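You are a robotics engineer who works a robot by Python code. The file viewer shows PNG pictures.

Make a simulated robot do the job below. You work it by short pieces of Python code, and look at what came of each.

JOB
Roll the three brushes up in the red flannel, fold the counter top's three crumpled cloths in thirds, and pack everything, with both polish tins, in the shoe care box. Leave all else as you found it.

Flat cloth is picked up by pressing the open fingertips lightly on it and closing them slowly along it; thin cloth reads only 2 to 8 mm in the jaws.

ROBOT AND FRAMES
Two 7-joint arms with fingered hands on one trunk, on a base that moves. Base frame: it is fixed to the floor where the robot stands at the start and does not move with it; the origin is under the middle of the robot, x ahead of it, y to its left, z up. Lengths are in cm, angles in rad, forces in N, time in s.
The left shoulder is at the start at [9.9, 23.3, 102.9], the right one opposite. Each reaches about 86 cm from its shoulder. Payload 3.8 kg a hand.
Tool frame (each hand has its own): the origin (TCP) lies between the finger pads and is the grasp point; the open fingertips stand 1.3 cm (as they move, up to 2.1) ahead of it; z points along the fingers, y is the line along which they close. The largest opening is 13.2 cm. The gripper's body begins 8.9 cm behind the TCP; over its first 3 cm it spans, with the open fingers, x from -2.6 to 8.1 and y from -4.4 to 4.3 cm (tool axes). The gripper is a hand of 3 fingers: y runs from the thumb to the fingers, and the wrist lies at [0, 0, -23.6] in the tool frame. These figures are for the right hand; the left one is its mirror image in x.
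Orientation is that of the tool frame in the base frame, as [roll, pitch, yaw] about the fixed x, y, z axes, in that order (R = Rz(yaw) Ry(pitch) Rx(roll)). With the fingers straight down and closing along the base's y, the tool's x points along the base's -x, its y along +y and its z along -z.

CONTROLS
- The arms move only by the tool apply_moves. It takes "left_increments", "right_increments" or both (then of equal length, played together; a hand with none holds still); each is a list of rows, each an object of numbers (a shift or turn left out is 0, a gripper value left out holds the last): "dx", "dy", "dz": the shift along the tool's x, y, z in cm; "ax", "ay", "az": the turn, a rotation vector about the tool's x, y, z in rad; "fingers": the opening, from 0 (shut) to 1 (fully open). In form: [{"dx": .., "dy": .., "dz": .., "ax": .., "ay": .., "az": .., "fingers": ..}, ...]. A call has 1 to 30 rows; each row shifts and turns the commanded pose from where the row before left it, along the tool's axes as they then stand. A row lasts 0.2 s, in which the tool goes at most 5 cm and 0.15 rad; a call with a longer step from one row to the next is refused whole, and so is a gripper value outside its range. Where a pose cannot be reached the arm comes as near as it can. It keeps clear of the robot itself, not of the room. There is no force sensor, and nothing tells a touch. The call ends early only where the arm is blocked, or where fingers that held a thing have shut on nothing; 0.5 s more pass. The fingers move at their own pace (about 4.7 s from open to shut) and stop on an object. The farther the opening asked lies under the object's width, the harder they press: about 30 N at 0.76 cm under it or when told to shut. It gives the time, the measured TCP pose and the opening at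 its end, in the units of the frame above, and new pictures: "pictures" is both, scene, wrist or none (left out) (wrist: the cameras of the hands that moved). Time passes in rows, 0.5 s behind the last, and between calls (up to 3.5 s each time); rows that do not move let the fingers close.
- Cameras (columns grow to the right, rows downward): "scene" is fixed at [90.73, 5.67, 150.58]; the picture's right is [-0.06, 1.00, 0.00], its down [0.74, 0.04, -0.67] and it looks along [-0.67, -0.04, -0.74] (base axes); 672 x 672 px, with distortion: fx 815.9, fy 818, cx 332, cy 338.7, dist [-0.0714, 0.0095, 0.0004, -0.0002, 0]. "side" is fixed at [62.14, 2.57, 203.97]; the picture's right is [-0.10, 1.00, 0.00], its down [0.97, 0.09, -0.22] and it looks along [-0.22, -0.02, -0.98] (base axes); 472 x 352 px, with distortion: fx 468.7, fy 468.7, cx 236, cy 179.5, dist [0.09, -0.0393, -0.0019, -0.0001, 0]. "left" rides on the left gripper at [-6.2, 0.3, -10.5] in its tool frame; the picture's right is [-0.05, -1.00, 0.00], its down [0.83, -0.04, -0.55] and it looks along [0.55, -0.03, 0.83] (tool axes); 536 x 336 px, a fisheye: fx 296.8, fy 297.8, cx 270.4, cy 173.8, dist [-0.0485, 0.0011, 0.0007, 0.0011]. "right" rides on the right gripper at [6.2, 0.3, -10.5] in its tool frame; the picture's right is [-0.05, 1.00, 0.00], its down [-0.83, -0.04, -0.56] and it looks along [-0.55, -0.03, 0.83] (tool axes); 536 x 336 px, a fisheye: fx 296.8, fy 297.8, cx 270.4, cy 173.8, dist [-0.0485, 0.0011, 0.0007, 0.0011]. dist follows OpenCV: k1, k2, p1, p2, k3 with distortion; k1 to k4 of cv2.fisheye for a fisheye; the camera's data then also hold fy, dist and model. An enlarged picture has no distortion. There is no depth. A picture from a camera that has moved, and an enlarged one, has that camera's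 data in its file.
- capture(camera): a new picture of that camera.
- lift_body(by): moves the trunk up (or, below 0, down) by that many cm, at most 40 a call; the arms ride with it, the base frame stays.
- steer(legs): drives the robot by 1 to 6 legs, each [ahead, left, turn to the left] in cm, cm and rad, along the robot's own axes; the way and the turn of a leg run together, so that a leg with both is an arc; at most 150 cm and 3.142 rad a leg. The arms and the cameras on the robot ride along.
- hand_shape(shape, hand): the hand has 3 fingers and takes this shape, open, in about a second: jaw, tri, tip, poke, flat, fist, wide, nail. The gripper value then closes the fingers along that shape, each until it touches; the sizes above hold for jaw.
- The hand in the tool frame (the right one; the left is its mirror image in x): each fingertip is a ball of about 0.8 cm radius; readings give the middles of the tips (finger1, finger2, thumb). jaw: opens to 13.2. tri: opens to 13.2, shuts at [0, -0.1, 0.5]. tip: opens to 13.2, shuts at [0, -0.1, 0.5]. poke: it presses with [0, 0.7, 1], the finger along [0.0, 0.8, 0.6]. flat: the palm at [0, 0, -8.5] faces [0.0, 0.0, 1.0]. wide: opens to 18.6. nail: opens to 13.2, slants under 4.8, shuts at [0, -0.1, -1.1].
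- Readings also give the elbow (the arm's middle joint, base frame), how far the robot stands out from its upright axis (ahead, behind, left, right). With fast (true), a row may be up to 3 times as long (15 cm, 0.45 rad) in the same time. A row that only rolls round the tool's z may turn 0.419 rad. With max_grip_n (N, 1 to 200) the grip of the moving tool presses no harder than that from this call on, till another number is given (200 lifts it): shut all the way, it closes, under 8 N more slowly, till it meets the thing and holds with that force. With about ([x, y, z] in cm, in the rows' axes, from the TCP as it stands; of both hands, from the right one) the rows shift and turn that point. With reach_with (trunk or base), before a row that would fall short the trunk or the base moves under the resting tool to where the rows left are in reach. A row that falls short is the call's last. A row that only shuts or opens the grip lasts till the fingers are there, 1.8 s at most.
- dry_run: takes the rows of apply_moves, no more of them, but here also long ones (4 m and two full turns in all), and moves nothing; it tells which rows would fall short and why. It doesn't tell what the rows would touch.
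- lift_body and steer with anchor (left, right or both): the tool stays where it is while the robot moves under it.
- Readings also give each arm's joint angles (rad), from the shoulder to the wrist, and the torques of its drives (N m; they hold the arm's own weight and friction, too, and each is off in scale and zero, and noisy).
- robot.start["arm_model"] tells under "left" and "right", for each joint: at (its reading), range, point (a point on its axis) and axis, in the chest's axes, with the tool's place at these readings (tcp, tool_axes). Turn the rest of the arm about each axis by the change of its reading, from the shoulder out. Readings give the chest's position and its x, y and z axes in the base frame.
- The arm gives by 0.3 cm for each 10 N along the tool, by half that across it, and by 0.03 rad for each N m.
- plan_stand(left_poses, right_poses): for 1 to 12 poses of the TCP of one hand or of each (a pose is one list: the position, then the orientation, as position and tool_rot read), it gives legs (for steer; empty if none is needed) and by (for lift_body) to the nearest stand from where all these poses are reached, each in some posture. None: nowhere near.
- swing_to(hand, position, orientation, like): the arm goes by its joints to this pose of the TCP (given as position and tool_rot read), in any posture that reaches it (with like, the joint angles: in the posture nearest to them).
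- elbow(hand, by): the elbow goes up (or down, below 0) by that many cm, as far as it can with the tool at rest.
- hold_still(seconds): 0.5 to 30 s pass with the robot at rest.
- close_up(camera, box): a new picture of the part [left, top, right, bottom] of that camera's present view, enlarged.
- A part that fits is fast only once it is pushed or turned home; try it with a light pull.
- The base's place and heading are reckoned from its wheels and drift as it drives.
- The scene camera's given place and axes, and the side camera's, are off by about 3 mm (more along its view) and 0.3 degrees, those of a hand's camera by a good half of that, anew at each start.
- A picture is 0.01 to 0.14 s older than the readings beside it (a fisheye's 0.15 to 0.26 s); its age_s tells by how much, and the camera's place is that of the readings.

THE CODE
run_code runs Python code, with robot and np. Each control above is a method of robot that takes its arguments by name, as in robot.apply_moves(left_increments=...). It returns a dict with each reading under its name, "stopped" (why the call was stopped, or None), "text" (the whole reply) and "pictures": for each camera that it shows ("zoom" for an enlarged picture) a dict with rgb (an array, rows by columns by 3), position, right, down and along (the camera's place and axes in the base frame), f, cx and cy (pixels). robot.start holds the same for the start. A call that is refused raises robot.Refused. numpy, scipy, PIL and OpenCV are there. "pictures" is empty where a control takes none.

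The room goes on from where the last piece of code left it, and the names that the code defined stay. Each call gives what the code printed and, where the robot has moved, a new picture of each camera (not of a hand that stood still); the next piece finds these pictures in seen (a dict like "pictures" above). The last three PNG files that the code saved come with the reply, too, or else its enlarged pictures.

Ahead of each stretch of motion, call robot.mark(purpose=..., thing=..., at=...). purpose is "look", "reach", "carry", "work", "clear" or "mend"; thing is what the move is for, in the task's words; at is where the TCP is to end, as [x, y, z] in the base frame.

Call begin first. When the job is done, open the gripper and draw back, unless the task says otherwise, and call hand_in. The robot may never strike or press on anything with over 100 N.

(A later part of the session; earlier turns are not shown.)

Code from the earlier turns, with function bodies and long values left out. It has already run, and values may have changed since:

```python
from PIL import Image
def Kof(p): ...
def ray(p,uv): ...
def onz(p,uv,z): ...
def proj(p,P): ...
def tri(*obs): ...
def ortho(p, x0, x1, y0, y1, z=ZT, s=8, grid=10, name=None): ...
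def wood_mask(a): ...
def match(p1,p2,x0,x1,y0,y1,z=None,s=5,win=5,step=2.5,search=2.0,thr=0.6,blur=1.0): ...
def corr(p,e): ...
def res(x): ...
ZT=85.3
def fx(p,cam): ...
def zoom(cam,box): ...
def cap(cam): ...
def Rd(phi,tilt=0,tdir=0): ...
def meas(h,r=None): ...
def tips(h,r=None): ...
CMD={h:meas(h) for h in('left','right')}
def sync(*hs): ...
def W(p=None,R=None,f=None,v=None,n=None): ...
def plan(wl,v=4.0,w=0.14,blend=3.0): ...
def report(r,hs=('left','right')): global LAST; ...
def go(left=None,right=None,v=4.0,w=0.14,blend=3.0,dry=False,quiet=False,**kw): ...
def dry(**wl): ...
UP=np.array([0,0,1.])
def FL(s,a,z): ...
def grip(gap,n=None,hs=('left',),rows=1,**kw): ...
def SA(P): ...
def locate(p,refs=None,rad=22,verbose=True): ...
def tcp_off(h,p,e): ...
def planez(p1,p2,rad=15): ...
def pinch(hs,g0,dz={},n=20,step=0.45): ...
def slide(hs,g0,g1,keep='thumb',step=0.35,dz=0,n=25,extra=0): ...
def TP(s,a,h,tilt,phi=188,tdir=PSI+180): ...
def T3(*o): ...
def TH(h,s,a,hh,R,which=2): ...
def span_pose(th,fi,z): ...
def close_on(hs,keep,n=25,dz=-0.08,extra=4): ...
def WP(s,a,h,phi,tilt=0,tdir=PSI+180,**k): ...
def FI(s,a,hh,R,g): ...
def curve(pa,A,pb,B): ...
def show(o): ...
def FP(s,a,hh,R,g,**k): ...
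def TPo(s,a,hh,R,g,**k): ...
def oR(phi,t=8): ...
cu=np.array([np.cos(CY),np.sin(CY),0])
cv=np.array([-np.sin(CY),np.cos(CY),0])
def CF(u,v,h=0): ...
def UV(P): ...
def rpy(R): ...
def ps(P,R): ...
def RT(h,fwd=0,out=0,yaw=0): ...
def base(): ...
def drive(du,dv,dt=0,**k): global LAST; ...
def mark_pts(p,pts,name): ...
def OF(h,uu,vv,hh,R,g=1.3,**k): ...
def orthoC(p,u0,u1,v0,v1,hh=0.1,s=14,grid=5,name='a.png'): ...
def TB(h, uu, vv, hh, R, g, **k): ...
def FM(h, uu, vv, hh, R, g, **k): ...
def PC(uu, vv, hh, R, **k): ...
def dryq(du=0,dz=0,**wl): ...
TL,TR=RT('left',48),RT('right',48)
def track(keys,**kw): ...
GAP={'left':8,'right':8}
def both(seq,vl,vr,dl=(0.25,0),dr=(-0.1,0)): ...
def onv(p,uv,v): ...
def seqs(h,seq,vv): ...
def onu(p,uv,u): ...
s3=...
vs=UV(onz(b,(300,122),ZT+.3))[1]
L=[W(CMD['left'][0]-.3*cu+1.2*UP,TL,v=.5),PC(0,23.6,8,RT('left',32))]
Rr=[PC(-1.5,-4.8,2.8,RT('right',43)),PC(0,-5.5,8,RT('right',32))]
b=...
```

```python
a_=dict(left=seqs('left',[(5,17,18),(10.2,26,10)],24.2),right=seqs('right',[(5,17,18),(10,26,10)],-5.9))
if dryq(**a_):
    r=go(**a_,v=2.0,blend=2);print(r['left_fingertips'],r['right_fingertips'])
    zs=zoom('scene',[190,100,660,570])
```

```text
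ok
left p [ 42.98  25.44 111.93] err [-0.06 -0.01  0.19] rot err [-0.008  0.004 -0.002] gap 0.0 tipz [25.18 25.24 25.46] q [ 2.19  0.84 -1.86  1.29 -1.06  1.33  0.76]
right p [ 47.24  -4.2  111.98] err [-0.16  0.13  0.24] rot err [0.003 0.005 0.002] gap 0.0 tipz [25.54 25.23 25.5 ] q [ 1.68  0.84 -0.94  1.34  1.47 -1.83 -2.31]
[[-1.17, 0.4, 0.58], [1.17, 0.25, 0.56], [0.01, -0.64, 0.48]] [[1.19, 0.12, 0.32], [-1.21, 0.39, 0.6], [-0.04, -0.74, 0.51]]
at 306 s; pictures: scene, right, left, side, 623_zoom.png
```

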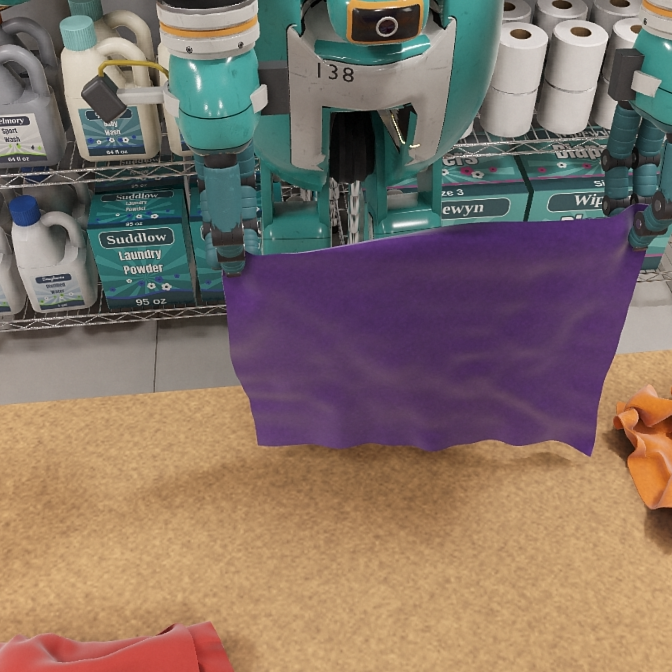

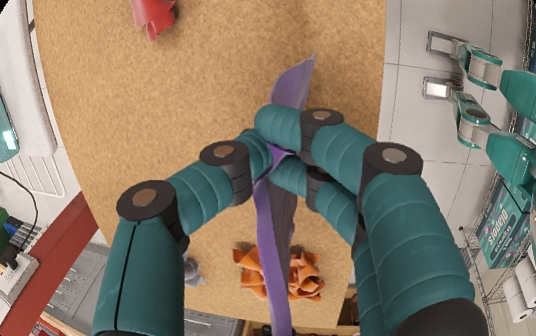

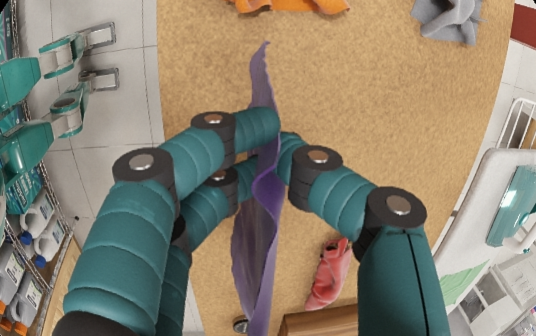

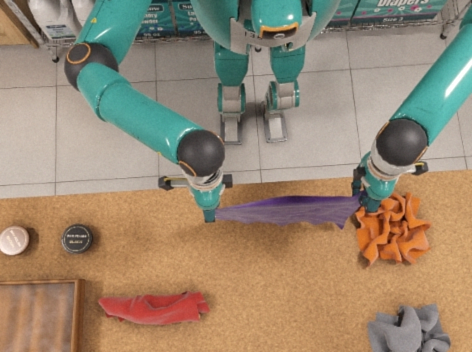

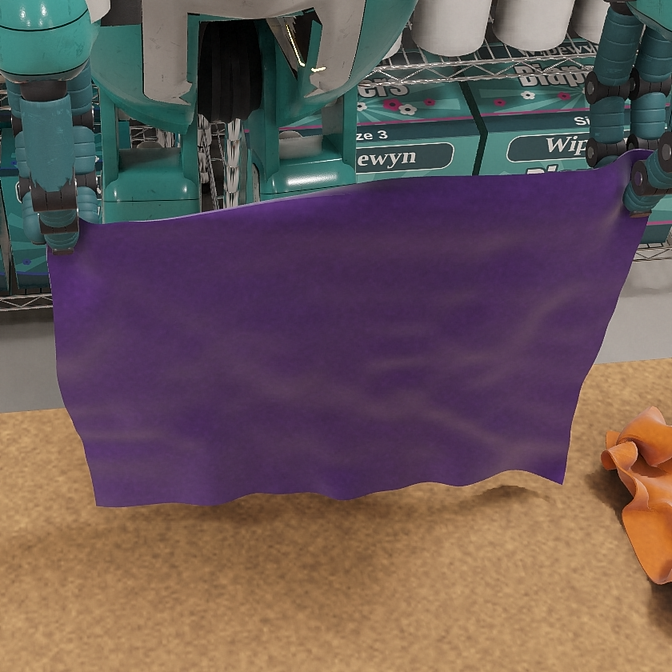

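```python
a_=dict(left=seqs('left',[(8.2,23.6,10),(2,19.2,10),(-4.4,17.2,10)],24.2),right=seqs('right',[(8,23.6,10),(1.8,19.4,10),(-4.7,17.5,10)],-5.9))
if dryq(**a_):
    r=go(**a_,v=1.4,blend=2);print(r['left_fingertips'],r['right_fingertips'])
    ps_=cap('scene');orthoC(ps_,-6,18,-12,34,s=16,name='a.png')
```

```text
ok
left p [ 28.57  23.26 103.14] err [-0.04  0.02  0.2 ] rot err [-0.002 -0.    -0.   ] gap 0.0 tipz [16.4  16.45 16.68] q [ 2.27  1.04 -1.99  2.04 -1.28  1.04  1.27]
right p [ 32.79  -6.49 103.43] err [-0.08  0.07  0.19] rot err [-0.002 -0.003 -0.002] gap 0.0 tipz [17.   16.67 16.96] q [ 1.41  1.06 -0.9   2.08  1.52 -1.74 -1.84]
[[-1.17, 0.4, 0.58], [1.17, 0.25, 0.56], [0.01, -0.64, 0.48]] [[1.19, 0.12, 0.32], [-1.21, 0.39, 0.6], [-0.04, -0.74, 0.51]]
at 312 s; pictures: scene, right, left, side, a.png
```

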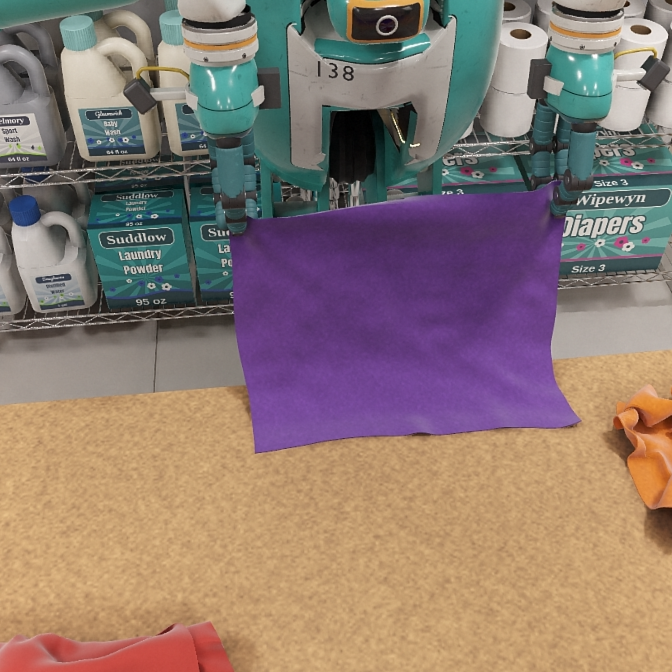

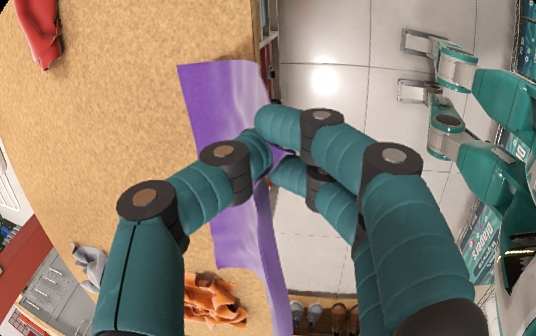

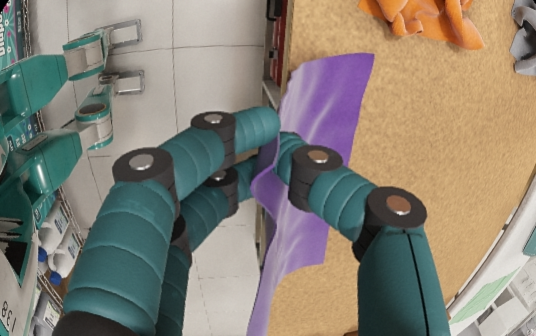

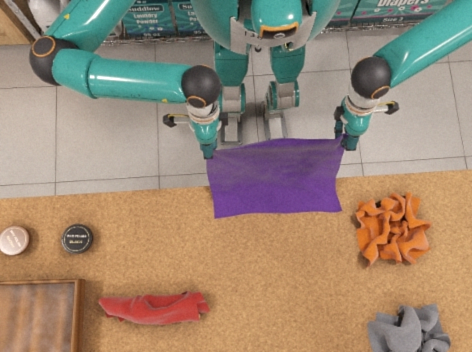

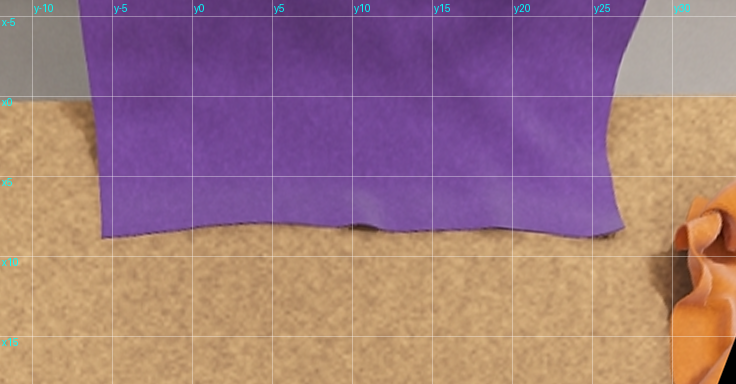

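```python
a_=dict(left=seqs('left',[(-4.6,18.3,10)],24.2),right=seqs('right',[(-4.9,18.6,10)],-5.9))
go(**a_,v=.7,quiet=True)
a_=dict(left=seqs('left',[(-3.2,12.2,10),(2.2,11.4,8),(6.2,8.6,6),(8.6,5.6,6)],24.4),right=seqs('right',[(-3.5,12.4,10),(2,11.6,8),(6,8.8,6),(8.5,5.7,6)],-5.7))
if dryq(**a_):
    r=go(**a_,v=1.3,blend=2);print(r['left_fingertips'],r['right_fingertips'])
    pd=cap('side');orthoC(pd,-8,18,-12,34,s=16,name='a.png');a=zoom('right',[300,30,480,170]);Image.fromarray(a['rgb']).save('b.png');b=zoom('left',[60,60,240,200]);Image.fromarray(b['rgb']).save('c.png')
```

```text
ok
left p [41.41 25.44 91.55] err [-0.05  0.03  0.2 ] rot err [-0.003 -0.002 -0.005] gap 0.0 tipz [4.83 4.87 5.04] q [ 1.91  0.75 -1.96  1.4  -1.22  1.01  0.89]
right p [45.87 -4.26 91.73] err [-0.05  0.09  0.28] rot err [-0.002 -0.002 -0.001] gap 0.0 tipz [5.3  4.99 5.2 ] q [ 1.35  0.79 -1.05  1.44  1.32 -1.56 -2.25]
[[-1.17, 0.4, 0.58], [1.17, 0.25, 0.56], [0.01, -0.64, 0.48]] [[1.19, 0.12, 0.32], [-1.21, 0.39, 0.6], [-0.04, -0.74, 0.51]]
at 317 s; pictures: scene, right, left, side, a.png, b.png, c.png
```

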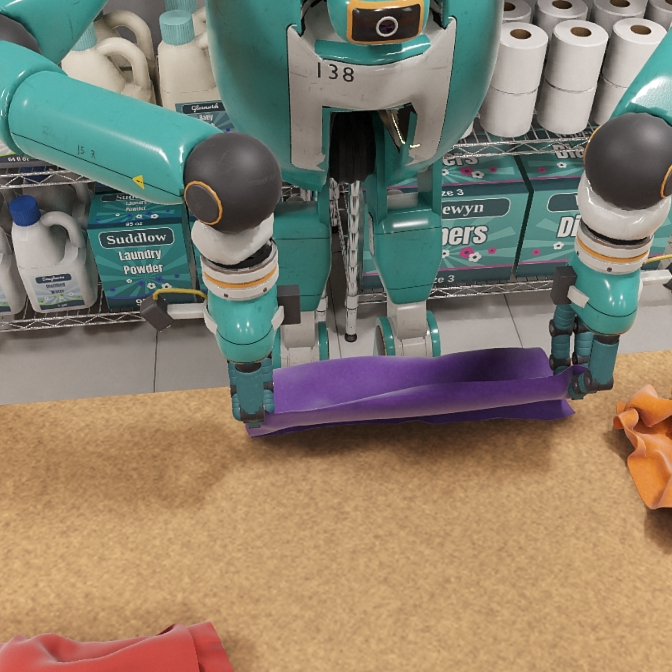

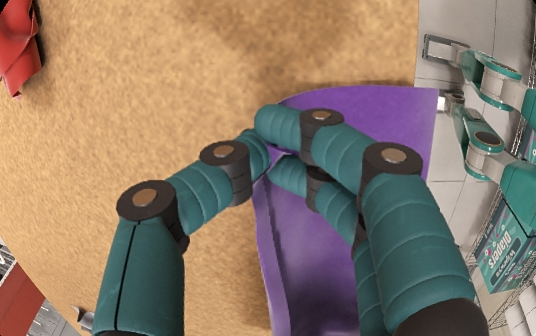

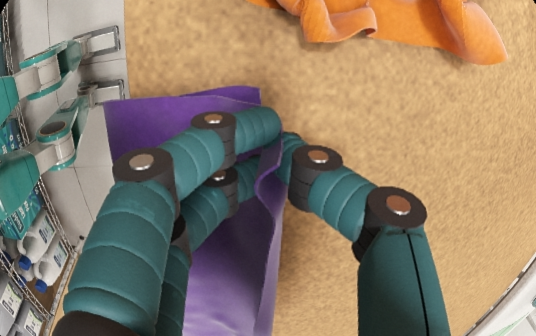

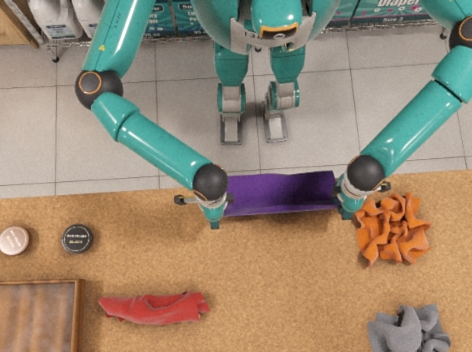

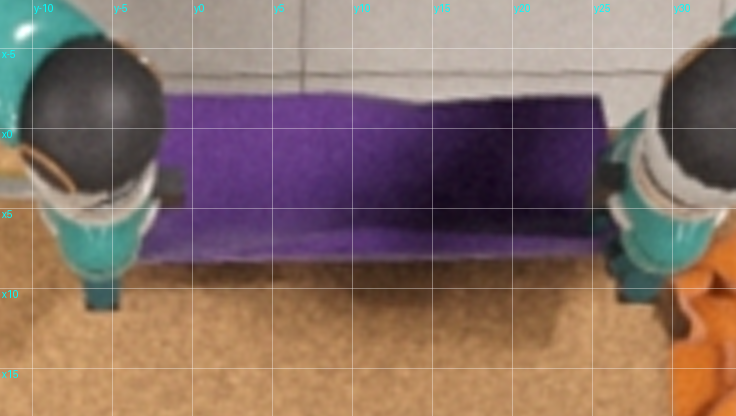

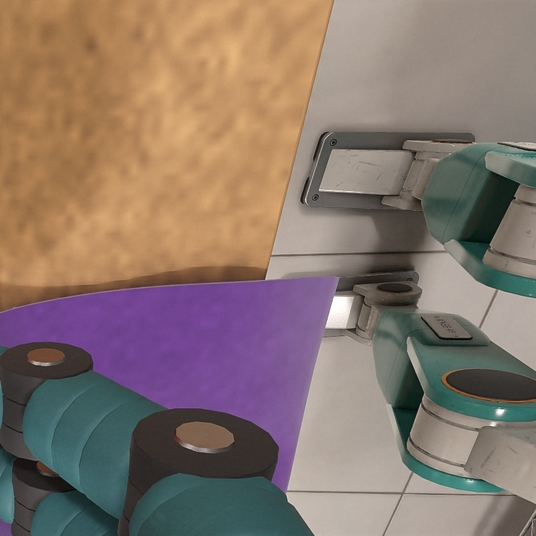

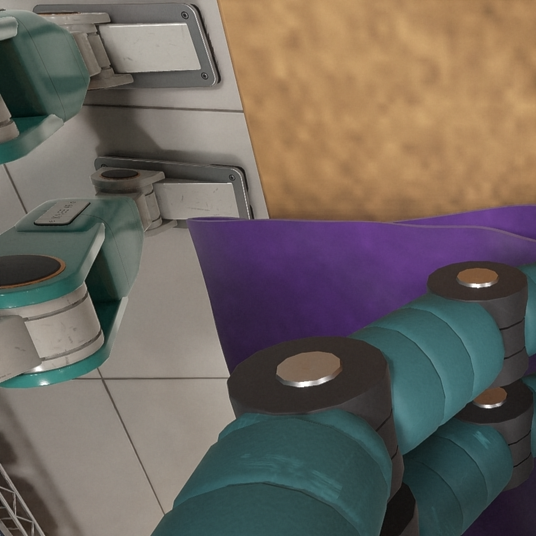

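```python
a_=dict(left=seqs('left',[(8,4.6,8),(5.6,5.6,18),(2.8,4.6,34),(0.8,2.5,45)],24.4),right=seqs('right',[(7.8,4.7,8),(5.3,5.8,18),(2.3,4.8,34),(0.1,2.5,45)],-5.7))
if dryq(**a_):
    r=go(**a_,v=1.2,w=.1,blend=1.5);print(r['left_fingertips'],r['right_fingertips'])
    pd=cap('side');orthoC(pd,-8,18,-12,34,s=16,name='a.png');zs=zoom('scene',[210,260,610,480]);Image.fromarray(zs['rgb']).save('b.png')
```

```text
ok
left p [33.53 24.27 88.35] err [0.05 0.08 0.23] rot err [ 0.    -0.001 -0.005] gap 0.0 tipz [1.56 1.68 2.39] q [ 1.84  0.82 -2.13  2.22 -2.7   1.19  2.26]
right p [37.31 -5.57 88.28] err [-0.04  0.1   0.16] rot err [-0.005 -0.002 -0.003] gap 0.0 tipz [1.74 1.37 2.27] q [ 1.01  0.99 -1.21  2.28  0.33 -1.47 -1.6 ]
[[-1.17, 0.4, 0.58], [1.17, 0.25, 0.56], [-0.07, -0.66, 0.47]] [[1.23, 0.09, 0.54], [-1.17, 0.53, 0.61], [0.03, -0.63, 0.51]]
at 319 s; pictures: scene, right, left, side, a.png, b.png
```

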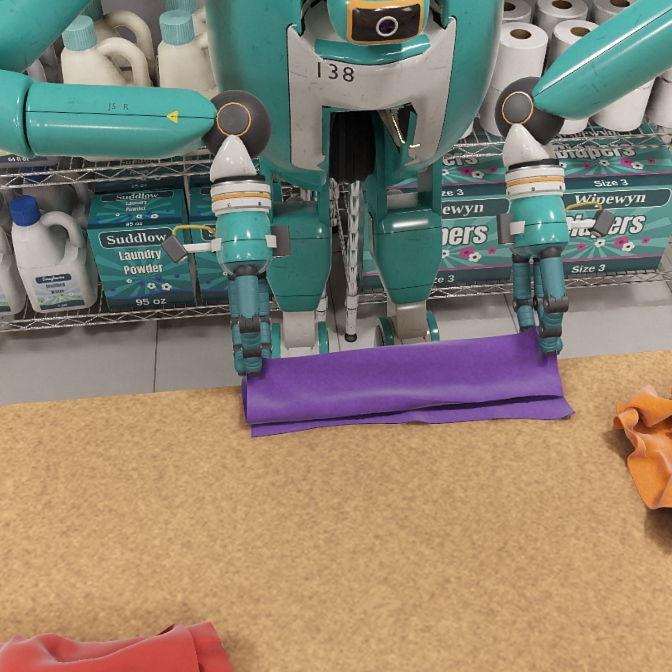

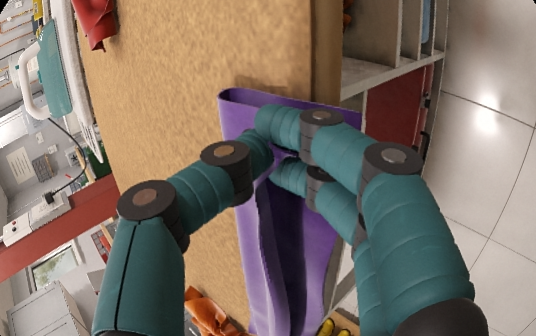

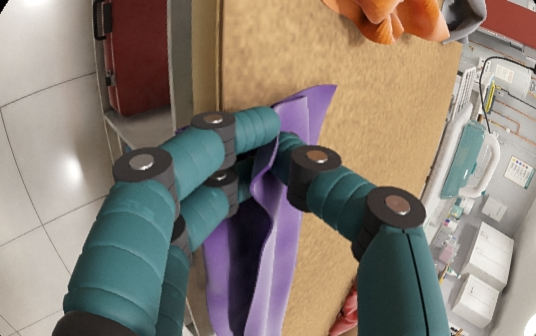

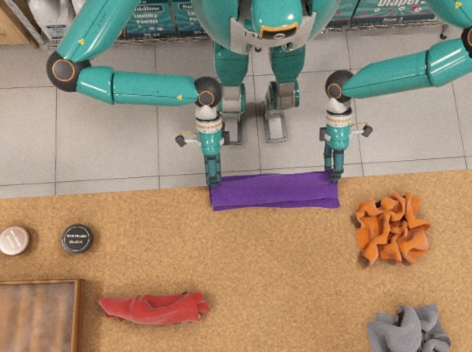

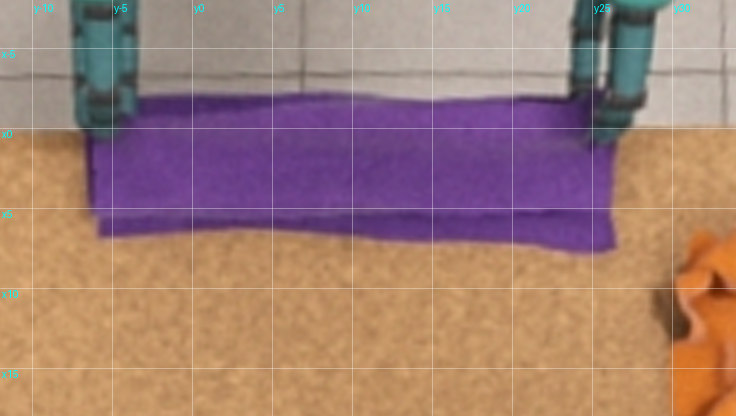

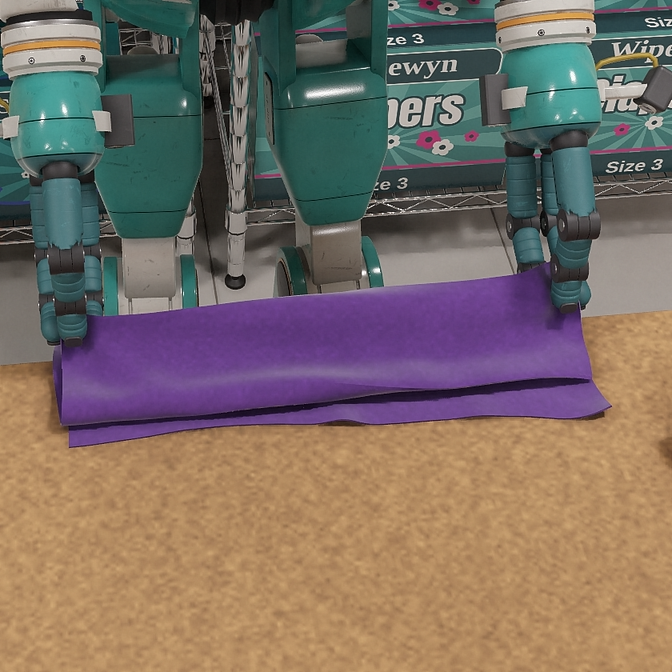

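```python
robot.mark(purpose='clear',thing='purple cloth',at=CF(0,28.5,3).tolist())
p,R=CMD['left']
L=[W(p-0.5*R[:,1]-.6*UP,R,f=1.8,n=4),W(p-0.5*R[:,1]-.7*UP+4.2*cv,R,v=.9)]
if dryq(left=L):
    r=go(left=L,blend=0)
    zs=zoom('scene',[210,260,610,480])
```

```text
ok
left p [33.18 28.54 87.93] err [-0.02  0.14  0.16] rot err [ 0.    -0.001 -0.003] gap 1.95 tipz [0.34 0.24 2.78] q [ 1.79  0.96 -2.14  2.24 -2.79  1.14  2.2 ]
at 321 s; pictures: scene, left, side, 643_zoom.png
```

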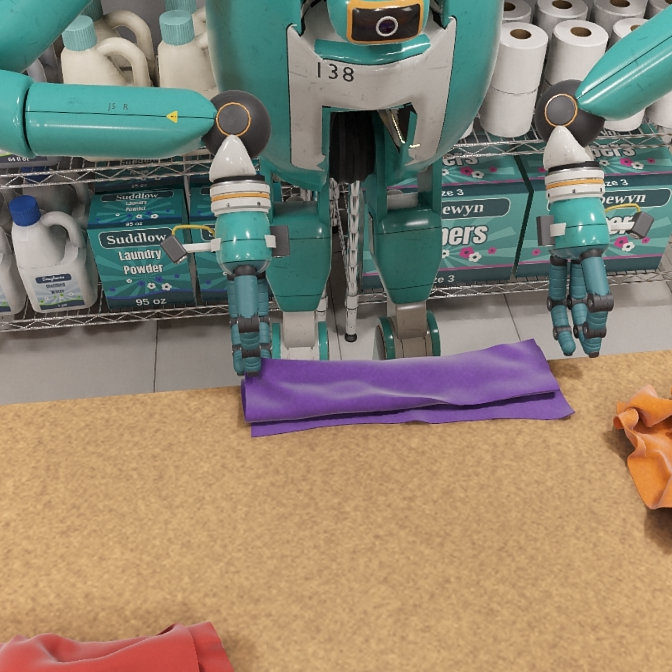

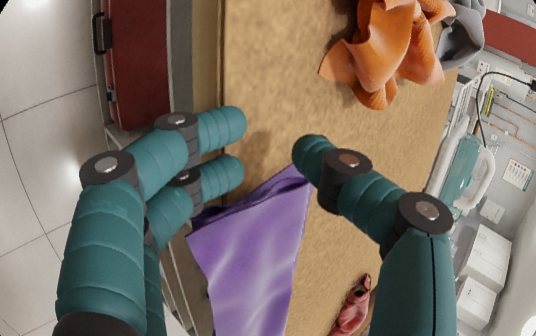

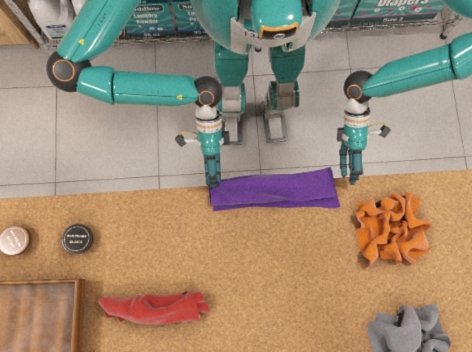

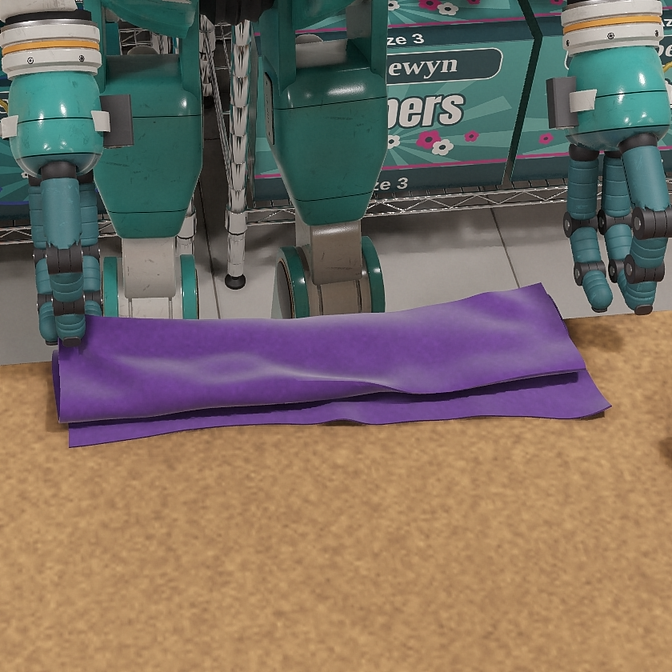

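```python
robot.mark(purpose='clear',thing='purple cloth',at=CF(0,-10,3).tolist())
p,R=CMD['right']
Rr=[W(p-0.5*R[:,1]-.6*UP,R,f=1.8,n=4),W(p-0.5*R[:,1]-.7*UP-4.4*cv,R,v=.9)]
if dryq(right=Rr):
    r=go(right=Rr,blend=0)
    pd=cap('side');orthoC(pd,-8,18,-12,34,s=16,name='a.png');zs=zoom('scene',[210,260,610,480]);Image.fromarray(zs['rgb']).save('b.png');a=zoom('right',[200,140,400,335]);Image.fromarray(a['rgb']).save('c.png')
```

```text
ok
right p [ 38.26 -10.01  87.98] err [-0.1  -0.05  0.21] rot err [-0.004 -0.004 -0.005] gap 1.8 tipz [0.35 0.37 2.87] q [ 0.96  1.14 -1.19  2.29  0.33 -1.33 -1.61]
at 324 s; pictures: scene, right, side, a.png, b.png, c.png
```

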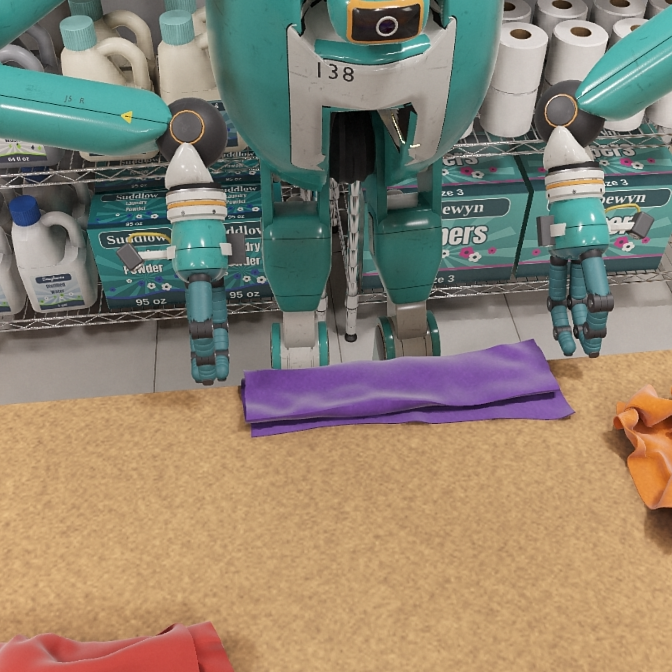

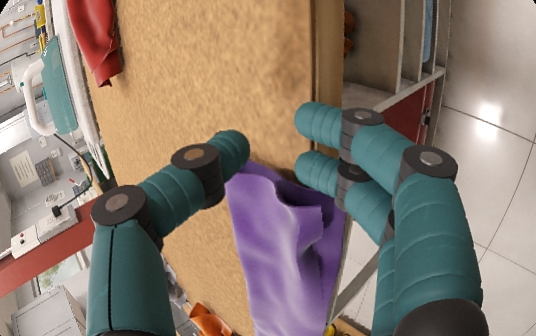

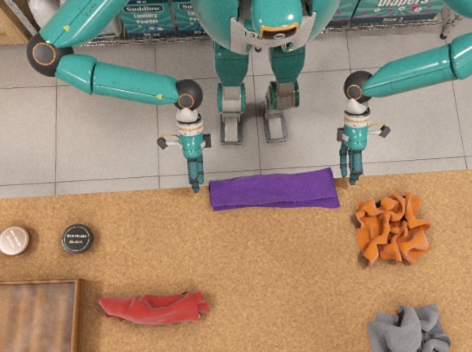

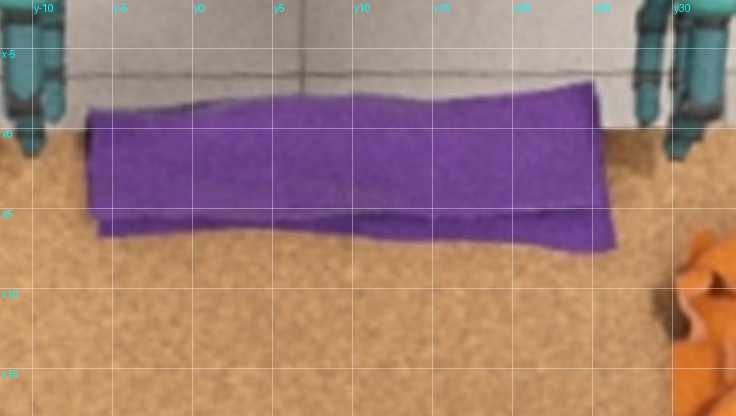

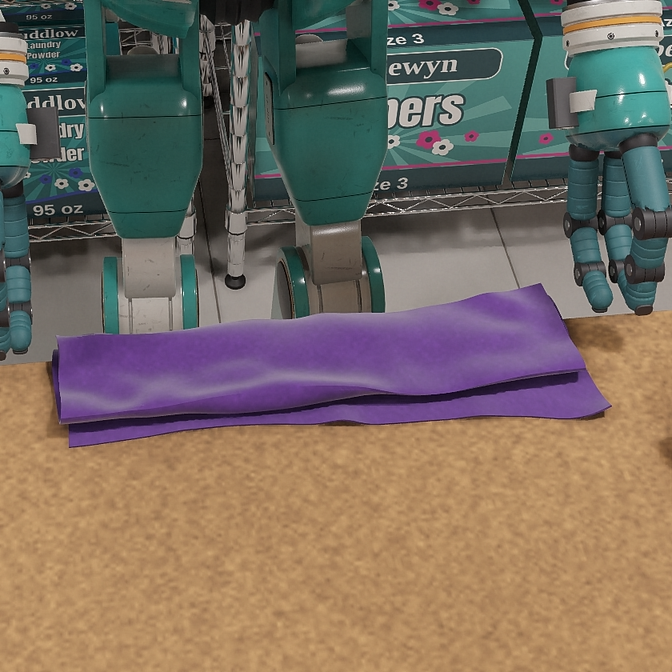

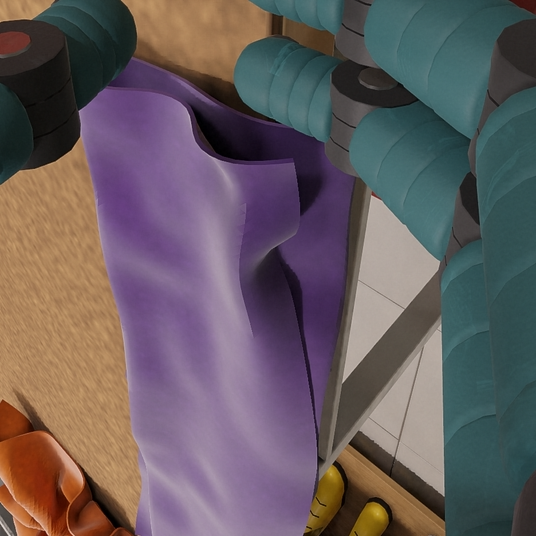

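```python
zo=zoom('side',[345,180,445,275]);zo2=zoom('scene',[572,370,672,530]);orthoC(zo,0,28,25,55,hh=1.5,s=24,name='a.png');Image.fromarray(zo['rgb']).resize((944,704),Image.BICUBIC).save('b.png');Image.fromarray(zo2['rgb']).save('c.png')
```

```text
at 324 s; pictures: a.png, b.png, c.png
```

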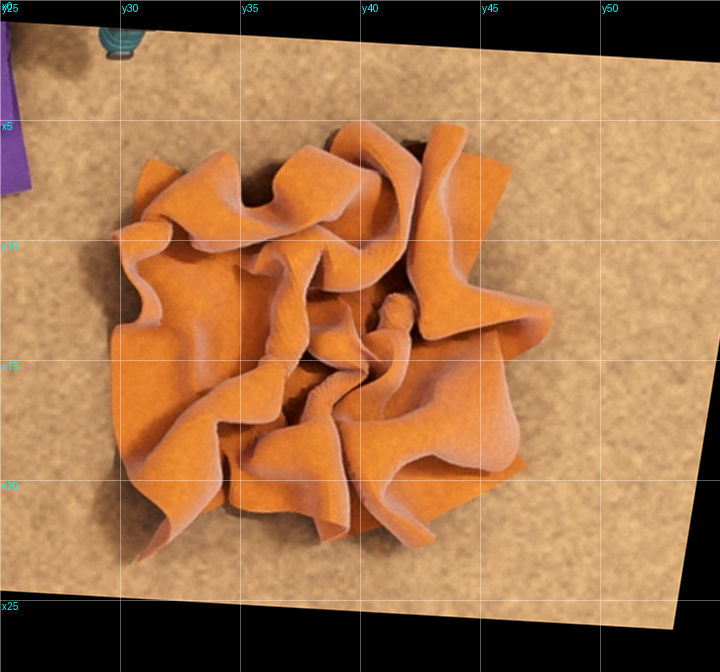

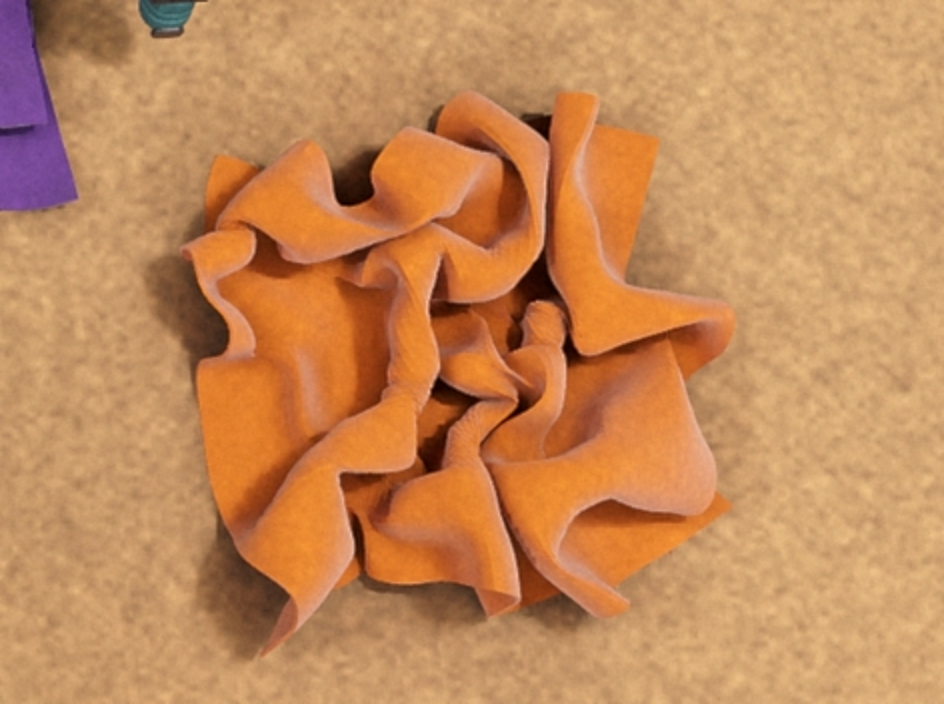

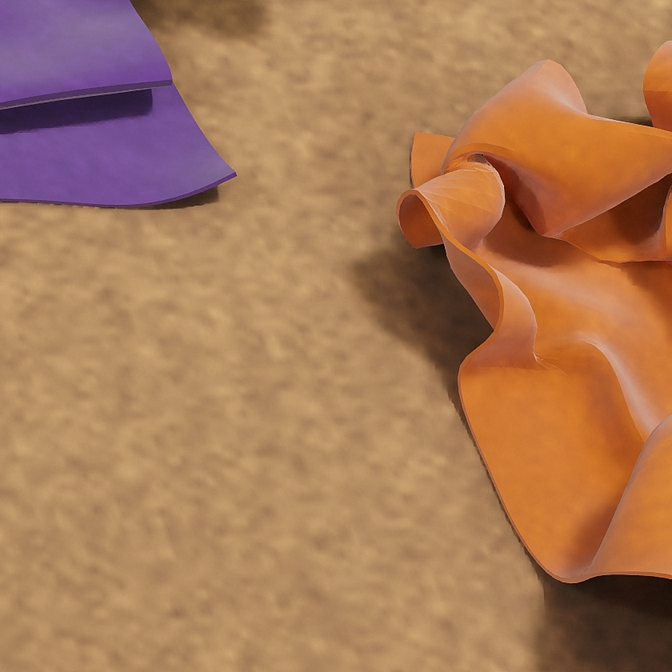

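```python
print(UV(onz(zo,(218/2,155/2),ZT+.1)),UV(onz(zo,(660/2,140/2),ZT+.1)),UV(onz(zo2,(415,132),ZT+.1)))
T4L,T4R=RT('left',46),RT('right',46)
L=[TB('left',2.5,27,6,T4L,3,f=12),TB('left',5,16,14,T4L,12,n=5)];Rr=[TB('right',2,-10,6,T4R,3,f=12),TB('right',4,-1.5,14,T4R,12)]
if dryq(left=L,right=Rr):
    robot.mark(purpose='reach',thing='orange cloth',at=CF(1,47,9).tolist())
    go(left=L,right=Rr,max_grip_n=25);GAP.update(left=12,right=12)
    r=drive(0,31.5)
```

```text
[ 6.47 31.65  0.1 ] [ 6.83 46.96  0.1 ] [ 6.3  31.53  0.1 ]
ok
left p [34.14 15.86 94.8 ] err [-0.06  0.06  0.16] rot err [-0.004  0.003 -0.002] gap 12.0 tipz [ 3.35  3.52 13.42] q [ 1.96  0.68 -1.92  2.2  -2.41  1.31  2.21]
right p [35.84 -1.68 94.85] err [-0.02 -0.03  0.21] rot err [-0.007  0.    -0.005] gap 11.87 tipz [ 3.55  3.55 13.55] q [ 1.17  0.9  -1.16  2.35  0.48 -1.68 -1.56]
base [-4.640e+01  4.186e+01  5.000e-03] None [53.0, 28.0, 37.0, 48.0]
at 329 s; pictures: scene, right, left, side
```

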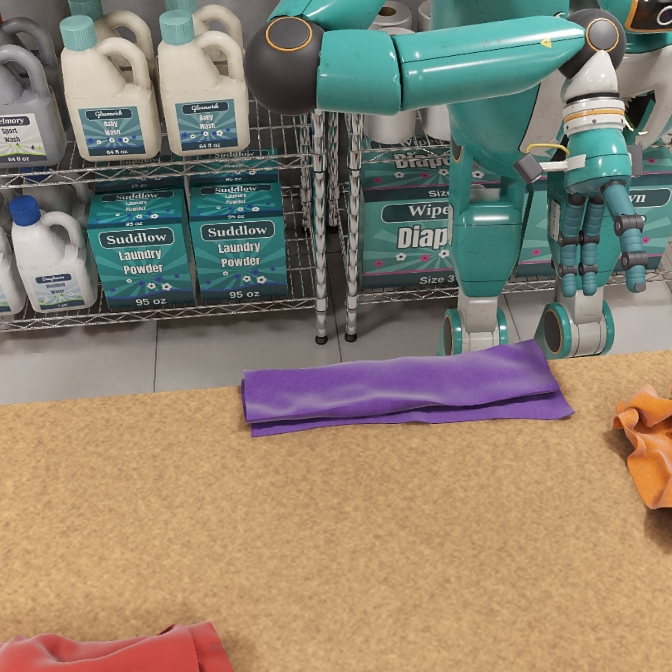

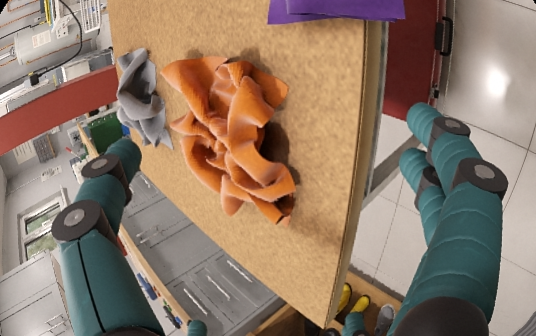

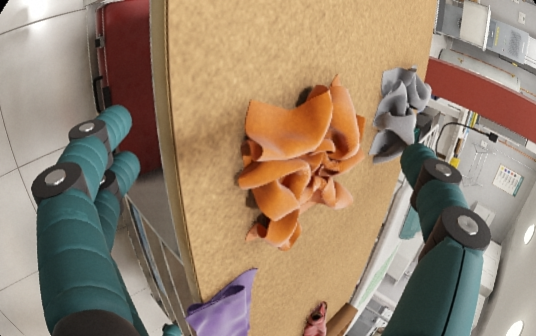

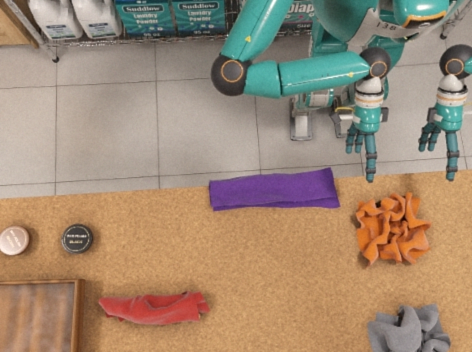

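```python
pr=seen['right'];pl=seen['left']
a=zoom('right',[210,30,330,150]);b=zoom('left',[200,60,320,180])
print('counter end',UV(onz(pr,(326,327),ZT)),UV(onz(pr,(200,228),ZT)),UV(onz(pr,(150,180),ZT)))
print('edge R',UV(onz(pr,(364,80),ZT)),UV(onz(pr,(350,200),ZT)),'edge L',UV(onz(pl,(168,40),ZT)),UV(onz(pl,(177,160),ZT)))
print('R tip',UV(onz(pr,(289,88),ZT+.1)),'L tip',UV(onz(pl,(250,100),ZT+.1)))
```

```text
counter end [ 0.1  60.34  0.  ] [30.08 61.13  0.  ] [54.   61.23  0.  ]
edge R [-0.05 28.41  0.  ] [ 0.11 38.2   0.  ] edge L [ 0.49 51.06  0.  ] [ 0.43 42.56  0.  ]
R tip [ 6.52 30.36  0.1 ] L tip [ 7.36 45.39  0.1 ]
at 329 s; pictures: 657_zoom.png, 658_zoom.png
```

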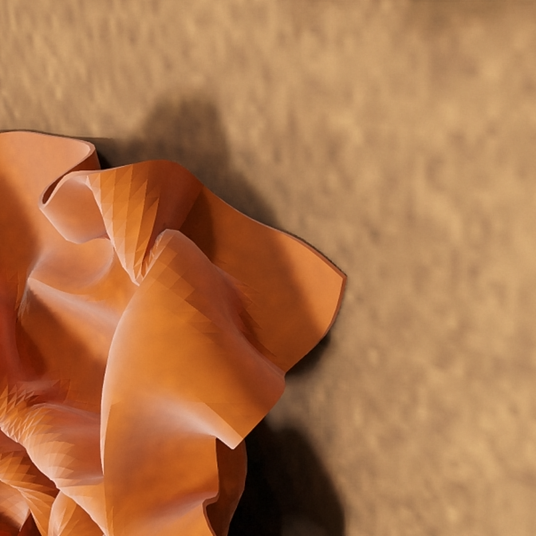

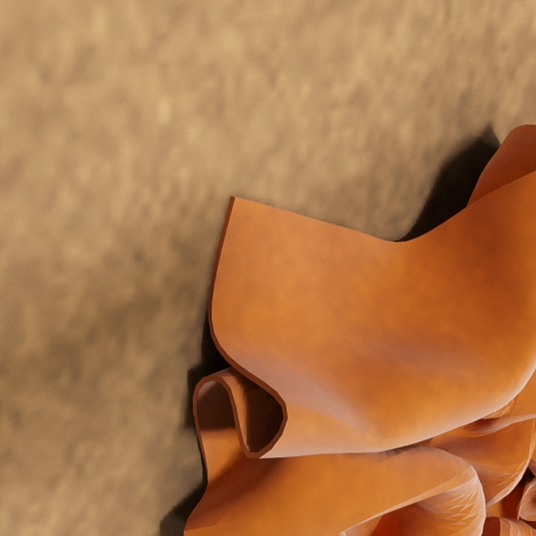

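```python
L=[TB('left',6.3,46,5,T4L,12),TB('left',8.0,44.4,1.9,T4L,12),TB('left',8.6,43.9,1.35,T4L,12,v=.8),TB('left',8.6,43.9,.65,T4L,12,v=.6)]
Rr=[TB('right',5,29.5,4,T4R,12),TB('right',6.4,30.2,1.5,T4R,12),TB('right',8.1,31.3,1.2,T4R,12),TB('right',8.1,31.3,.55,T4R,12)]
L2=[TB('left',1.0,52,.65,T4L,12)];R2=[TB('right',0.55,29.7,.55,T4R,12)]
if dryq(left=L+L2,right=Rr+R2):
    robot.mark(purpose='reach',thing='orange cloth',at=L[-1]['p'].tolist())
    r=go(left=L,right=Rr,v=2.5,blend=.8);print(UV(tips('left'))[2],UV(tips('right'))[2])
    a=zoom('right',[60,80,220,240]);b=zoom('left',[320,80,480,240])
```

```text
ok
left p [33.48 44.01 81.4 ] err [-0.05  0.08  0.11] rot err [ 0.001 -0.004 -0.   ] gap 12.03 tipz [-10.07  -9.92   0.26] q [ 1.68  0.42 -2.01  1.8  -2.62  1.23  2.24]
right p [34.87 31.43 81.29] err [-0.07  0.03  0.1 ] rot err [ 0.004 -0.003 -0.   ] gap 11.9 tipz [-10.05 -10.02   0.18] q [ 1.02  0.75 -1.34  1.98  0.19 -1.38 -1.54]
[ 8.64 43.99  1.06] [ 8.02 31.3   0.98]
at 331 s; pictures: scene, right, left, side, 661_zoom.png, 662_zoom.png
```

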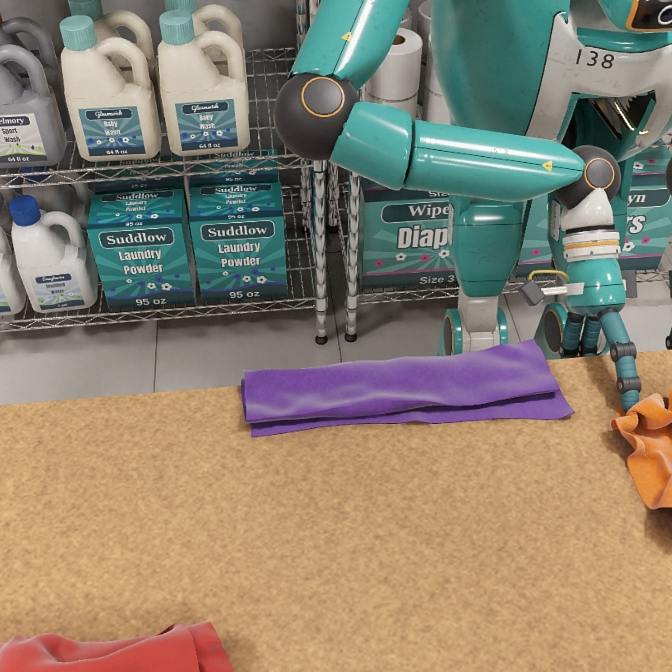

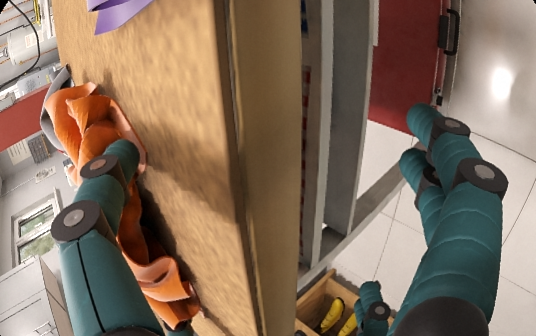

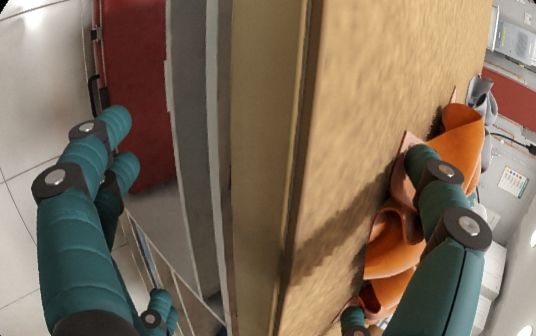

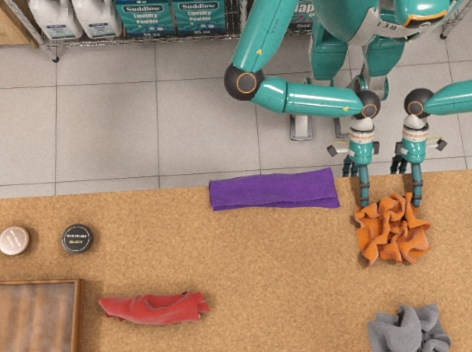

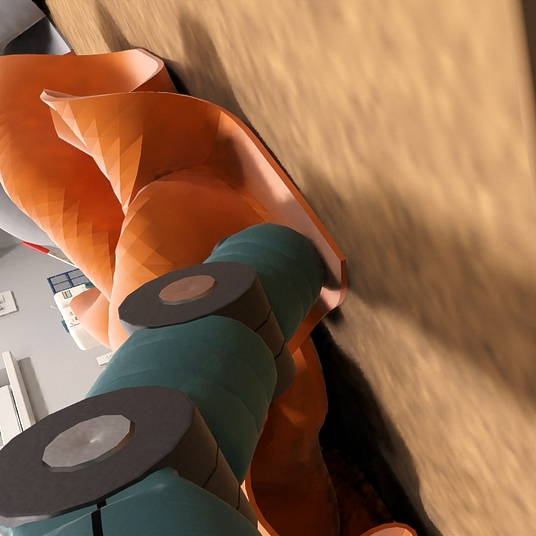

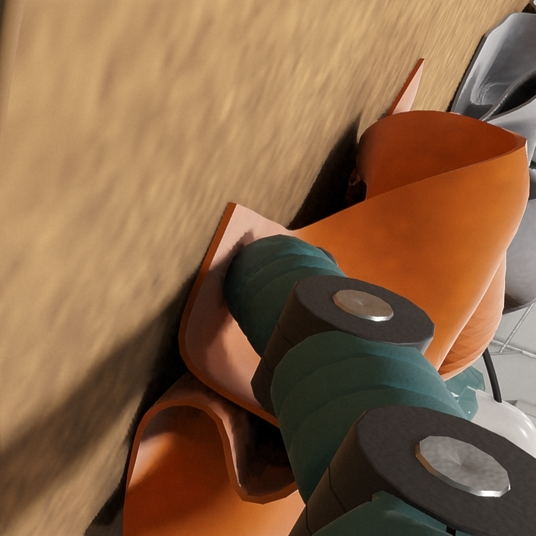

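```python
robot.mark(purpose='work',thing='orange cloth',at=L2[-1]['p'].tolist())
L2=[TB('left',8.4,44.1,.55,T4L,12),TB('left',0.9,52,.55,T4L,12)];R2=[TB('right',7.9,31.3,.45,T4R,12),TB('right',0.45,29.7,.45,T4R,12)]
r=go(left=L2,right=R2,v=1.2,blend=0);print(UV(tips('left'))[2],UV(tips('right'))[2])
a=zoom('right',[40,70,240,270]);b=zoom('left',[300,70,500,270]);zo=zoom('side',[335,150,465,275])
```

```text
left p [24.97 50.62 81.46] err [ 0.28 -0.15  0.27] rot err [ 0.004 -0.013 -0.009] gap 11.97 tipz [-10.05  -9.91   0.09] q [ 1.65  0.59 -2.13  2.16 -2.82  1.41  2.4 ]
right p [27.71 28.82 81.32] err [0.09 0.16 0.23] rot err [ 0.004 -0.006  0.004] gap 11.93 tipz [-10.03 -10.     0.13] q [ 0.92  0.81 -1.4   2.22  0.06 -1.54 -1.47]
[ 1.1  51.67  0.89] [ 0.61 29.84  0.93]
at 334 s; pictures: scene, right, left, side, 665_zoom.png, 666_zoom.png, 667_zoom.png
```

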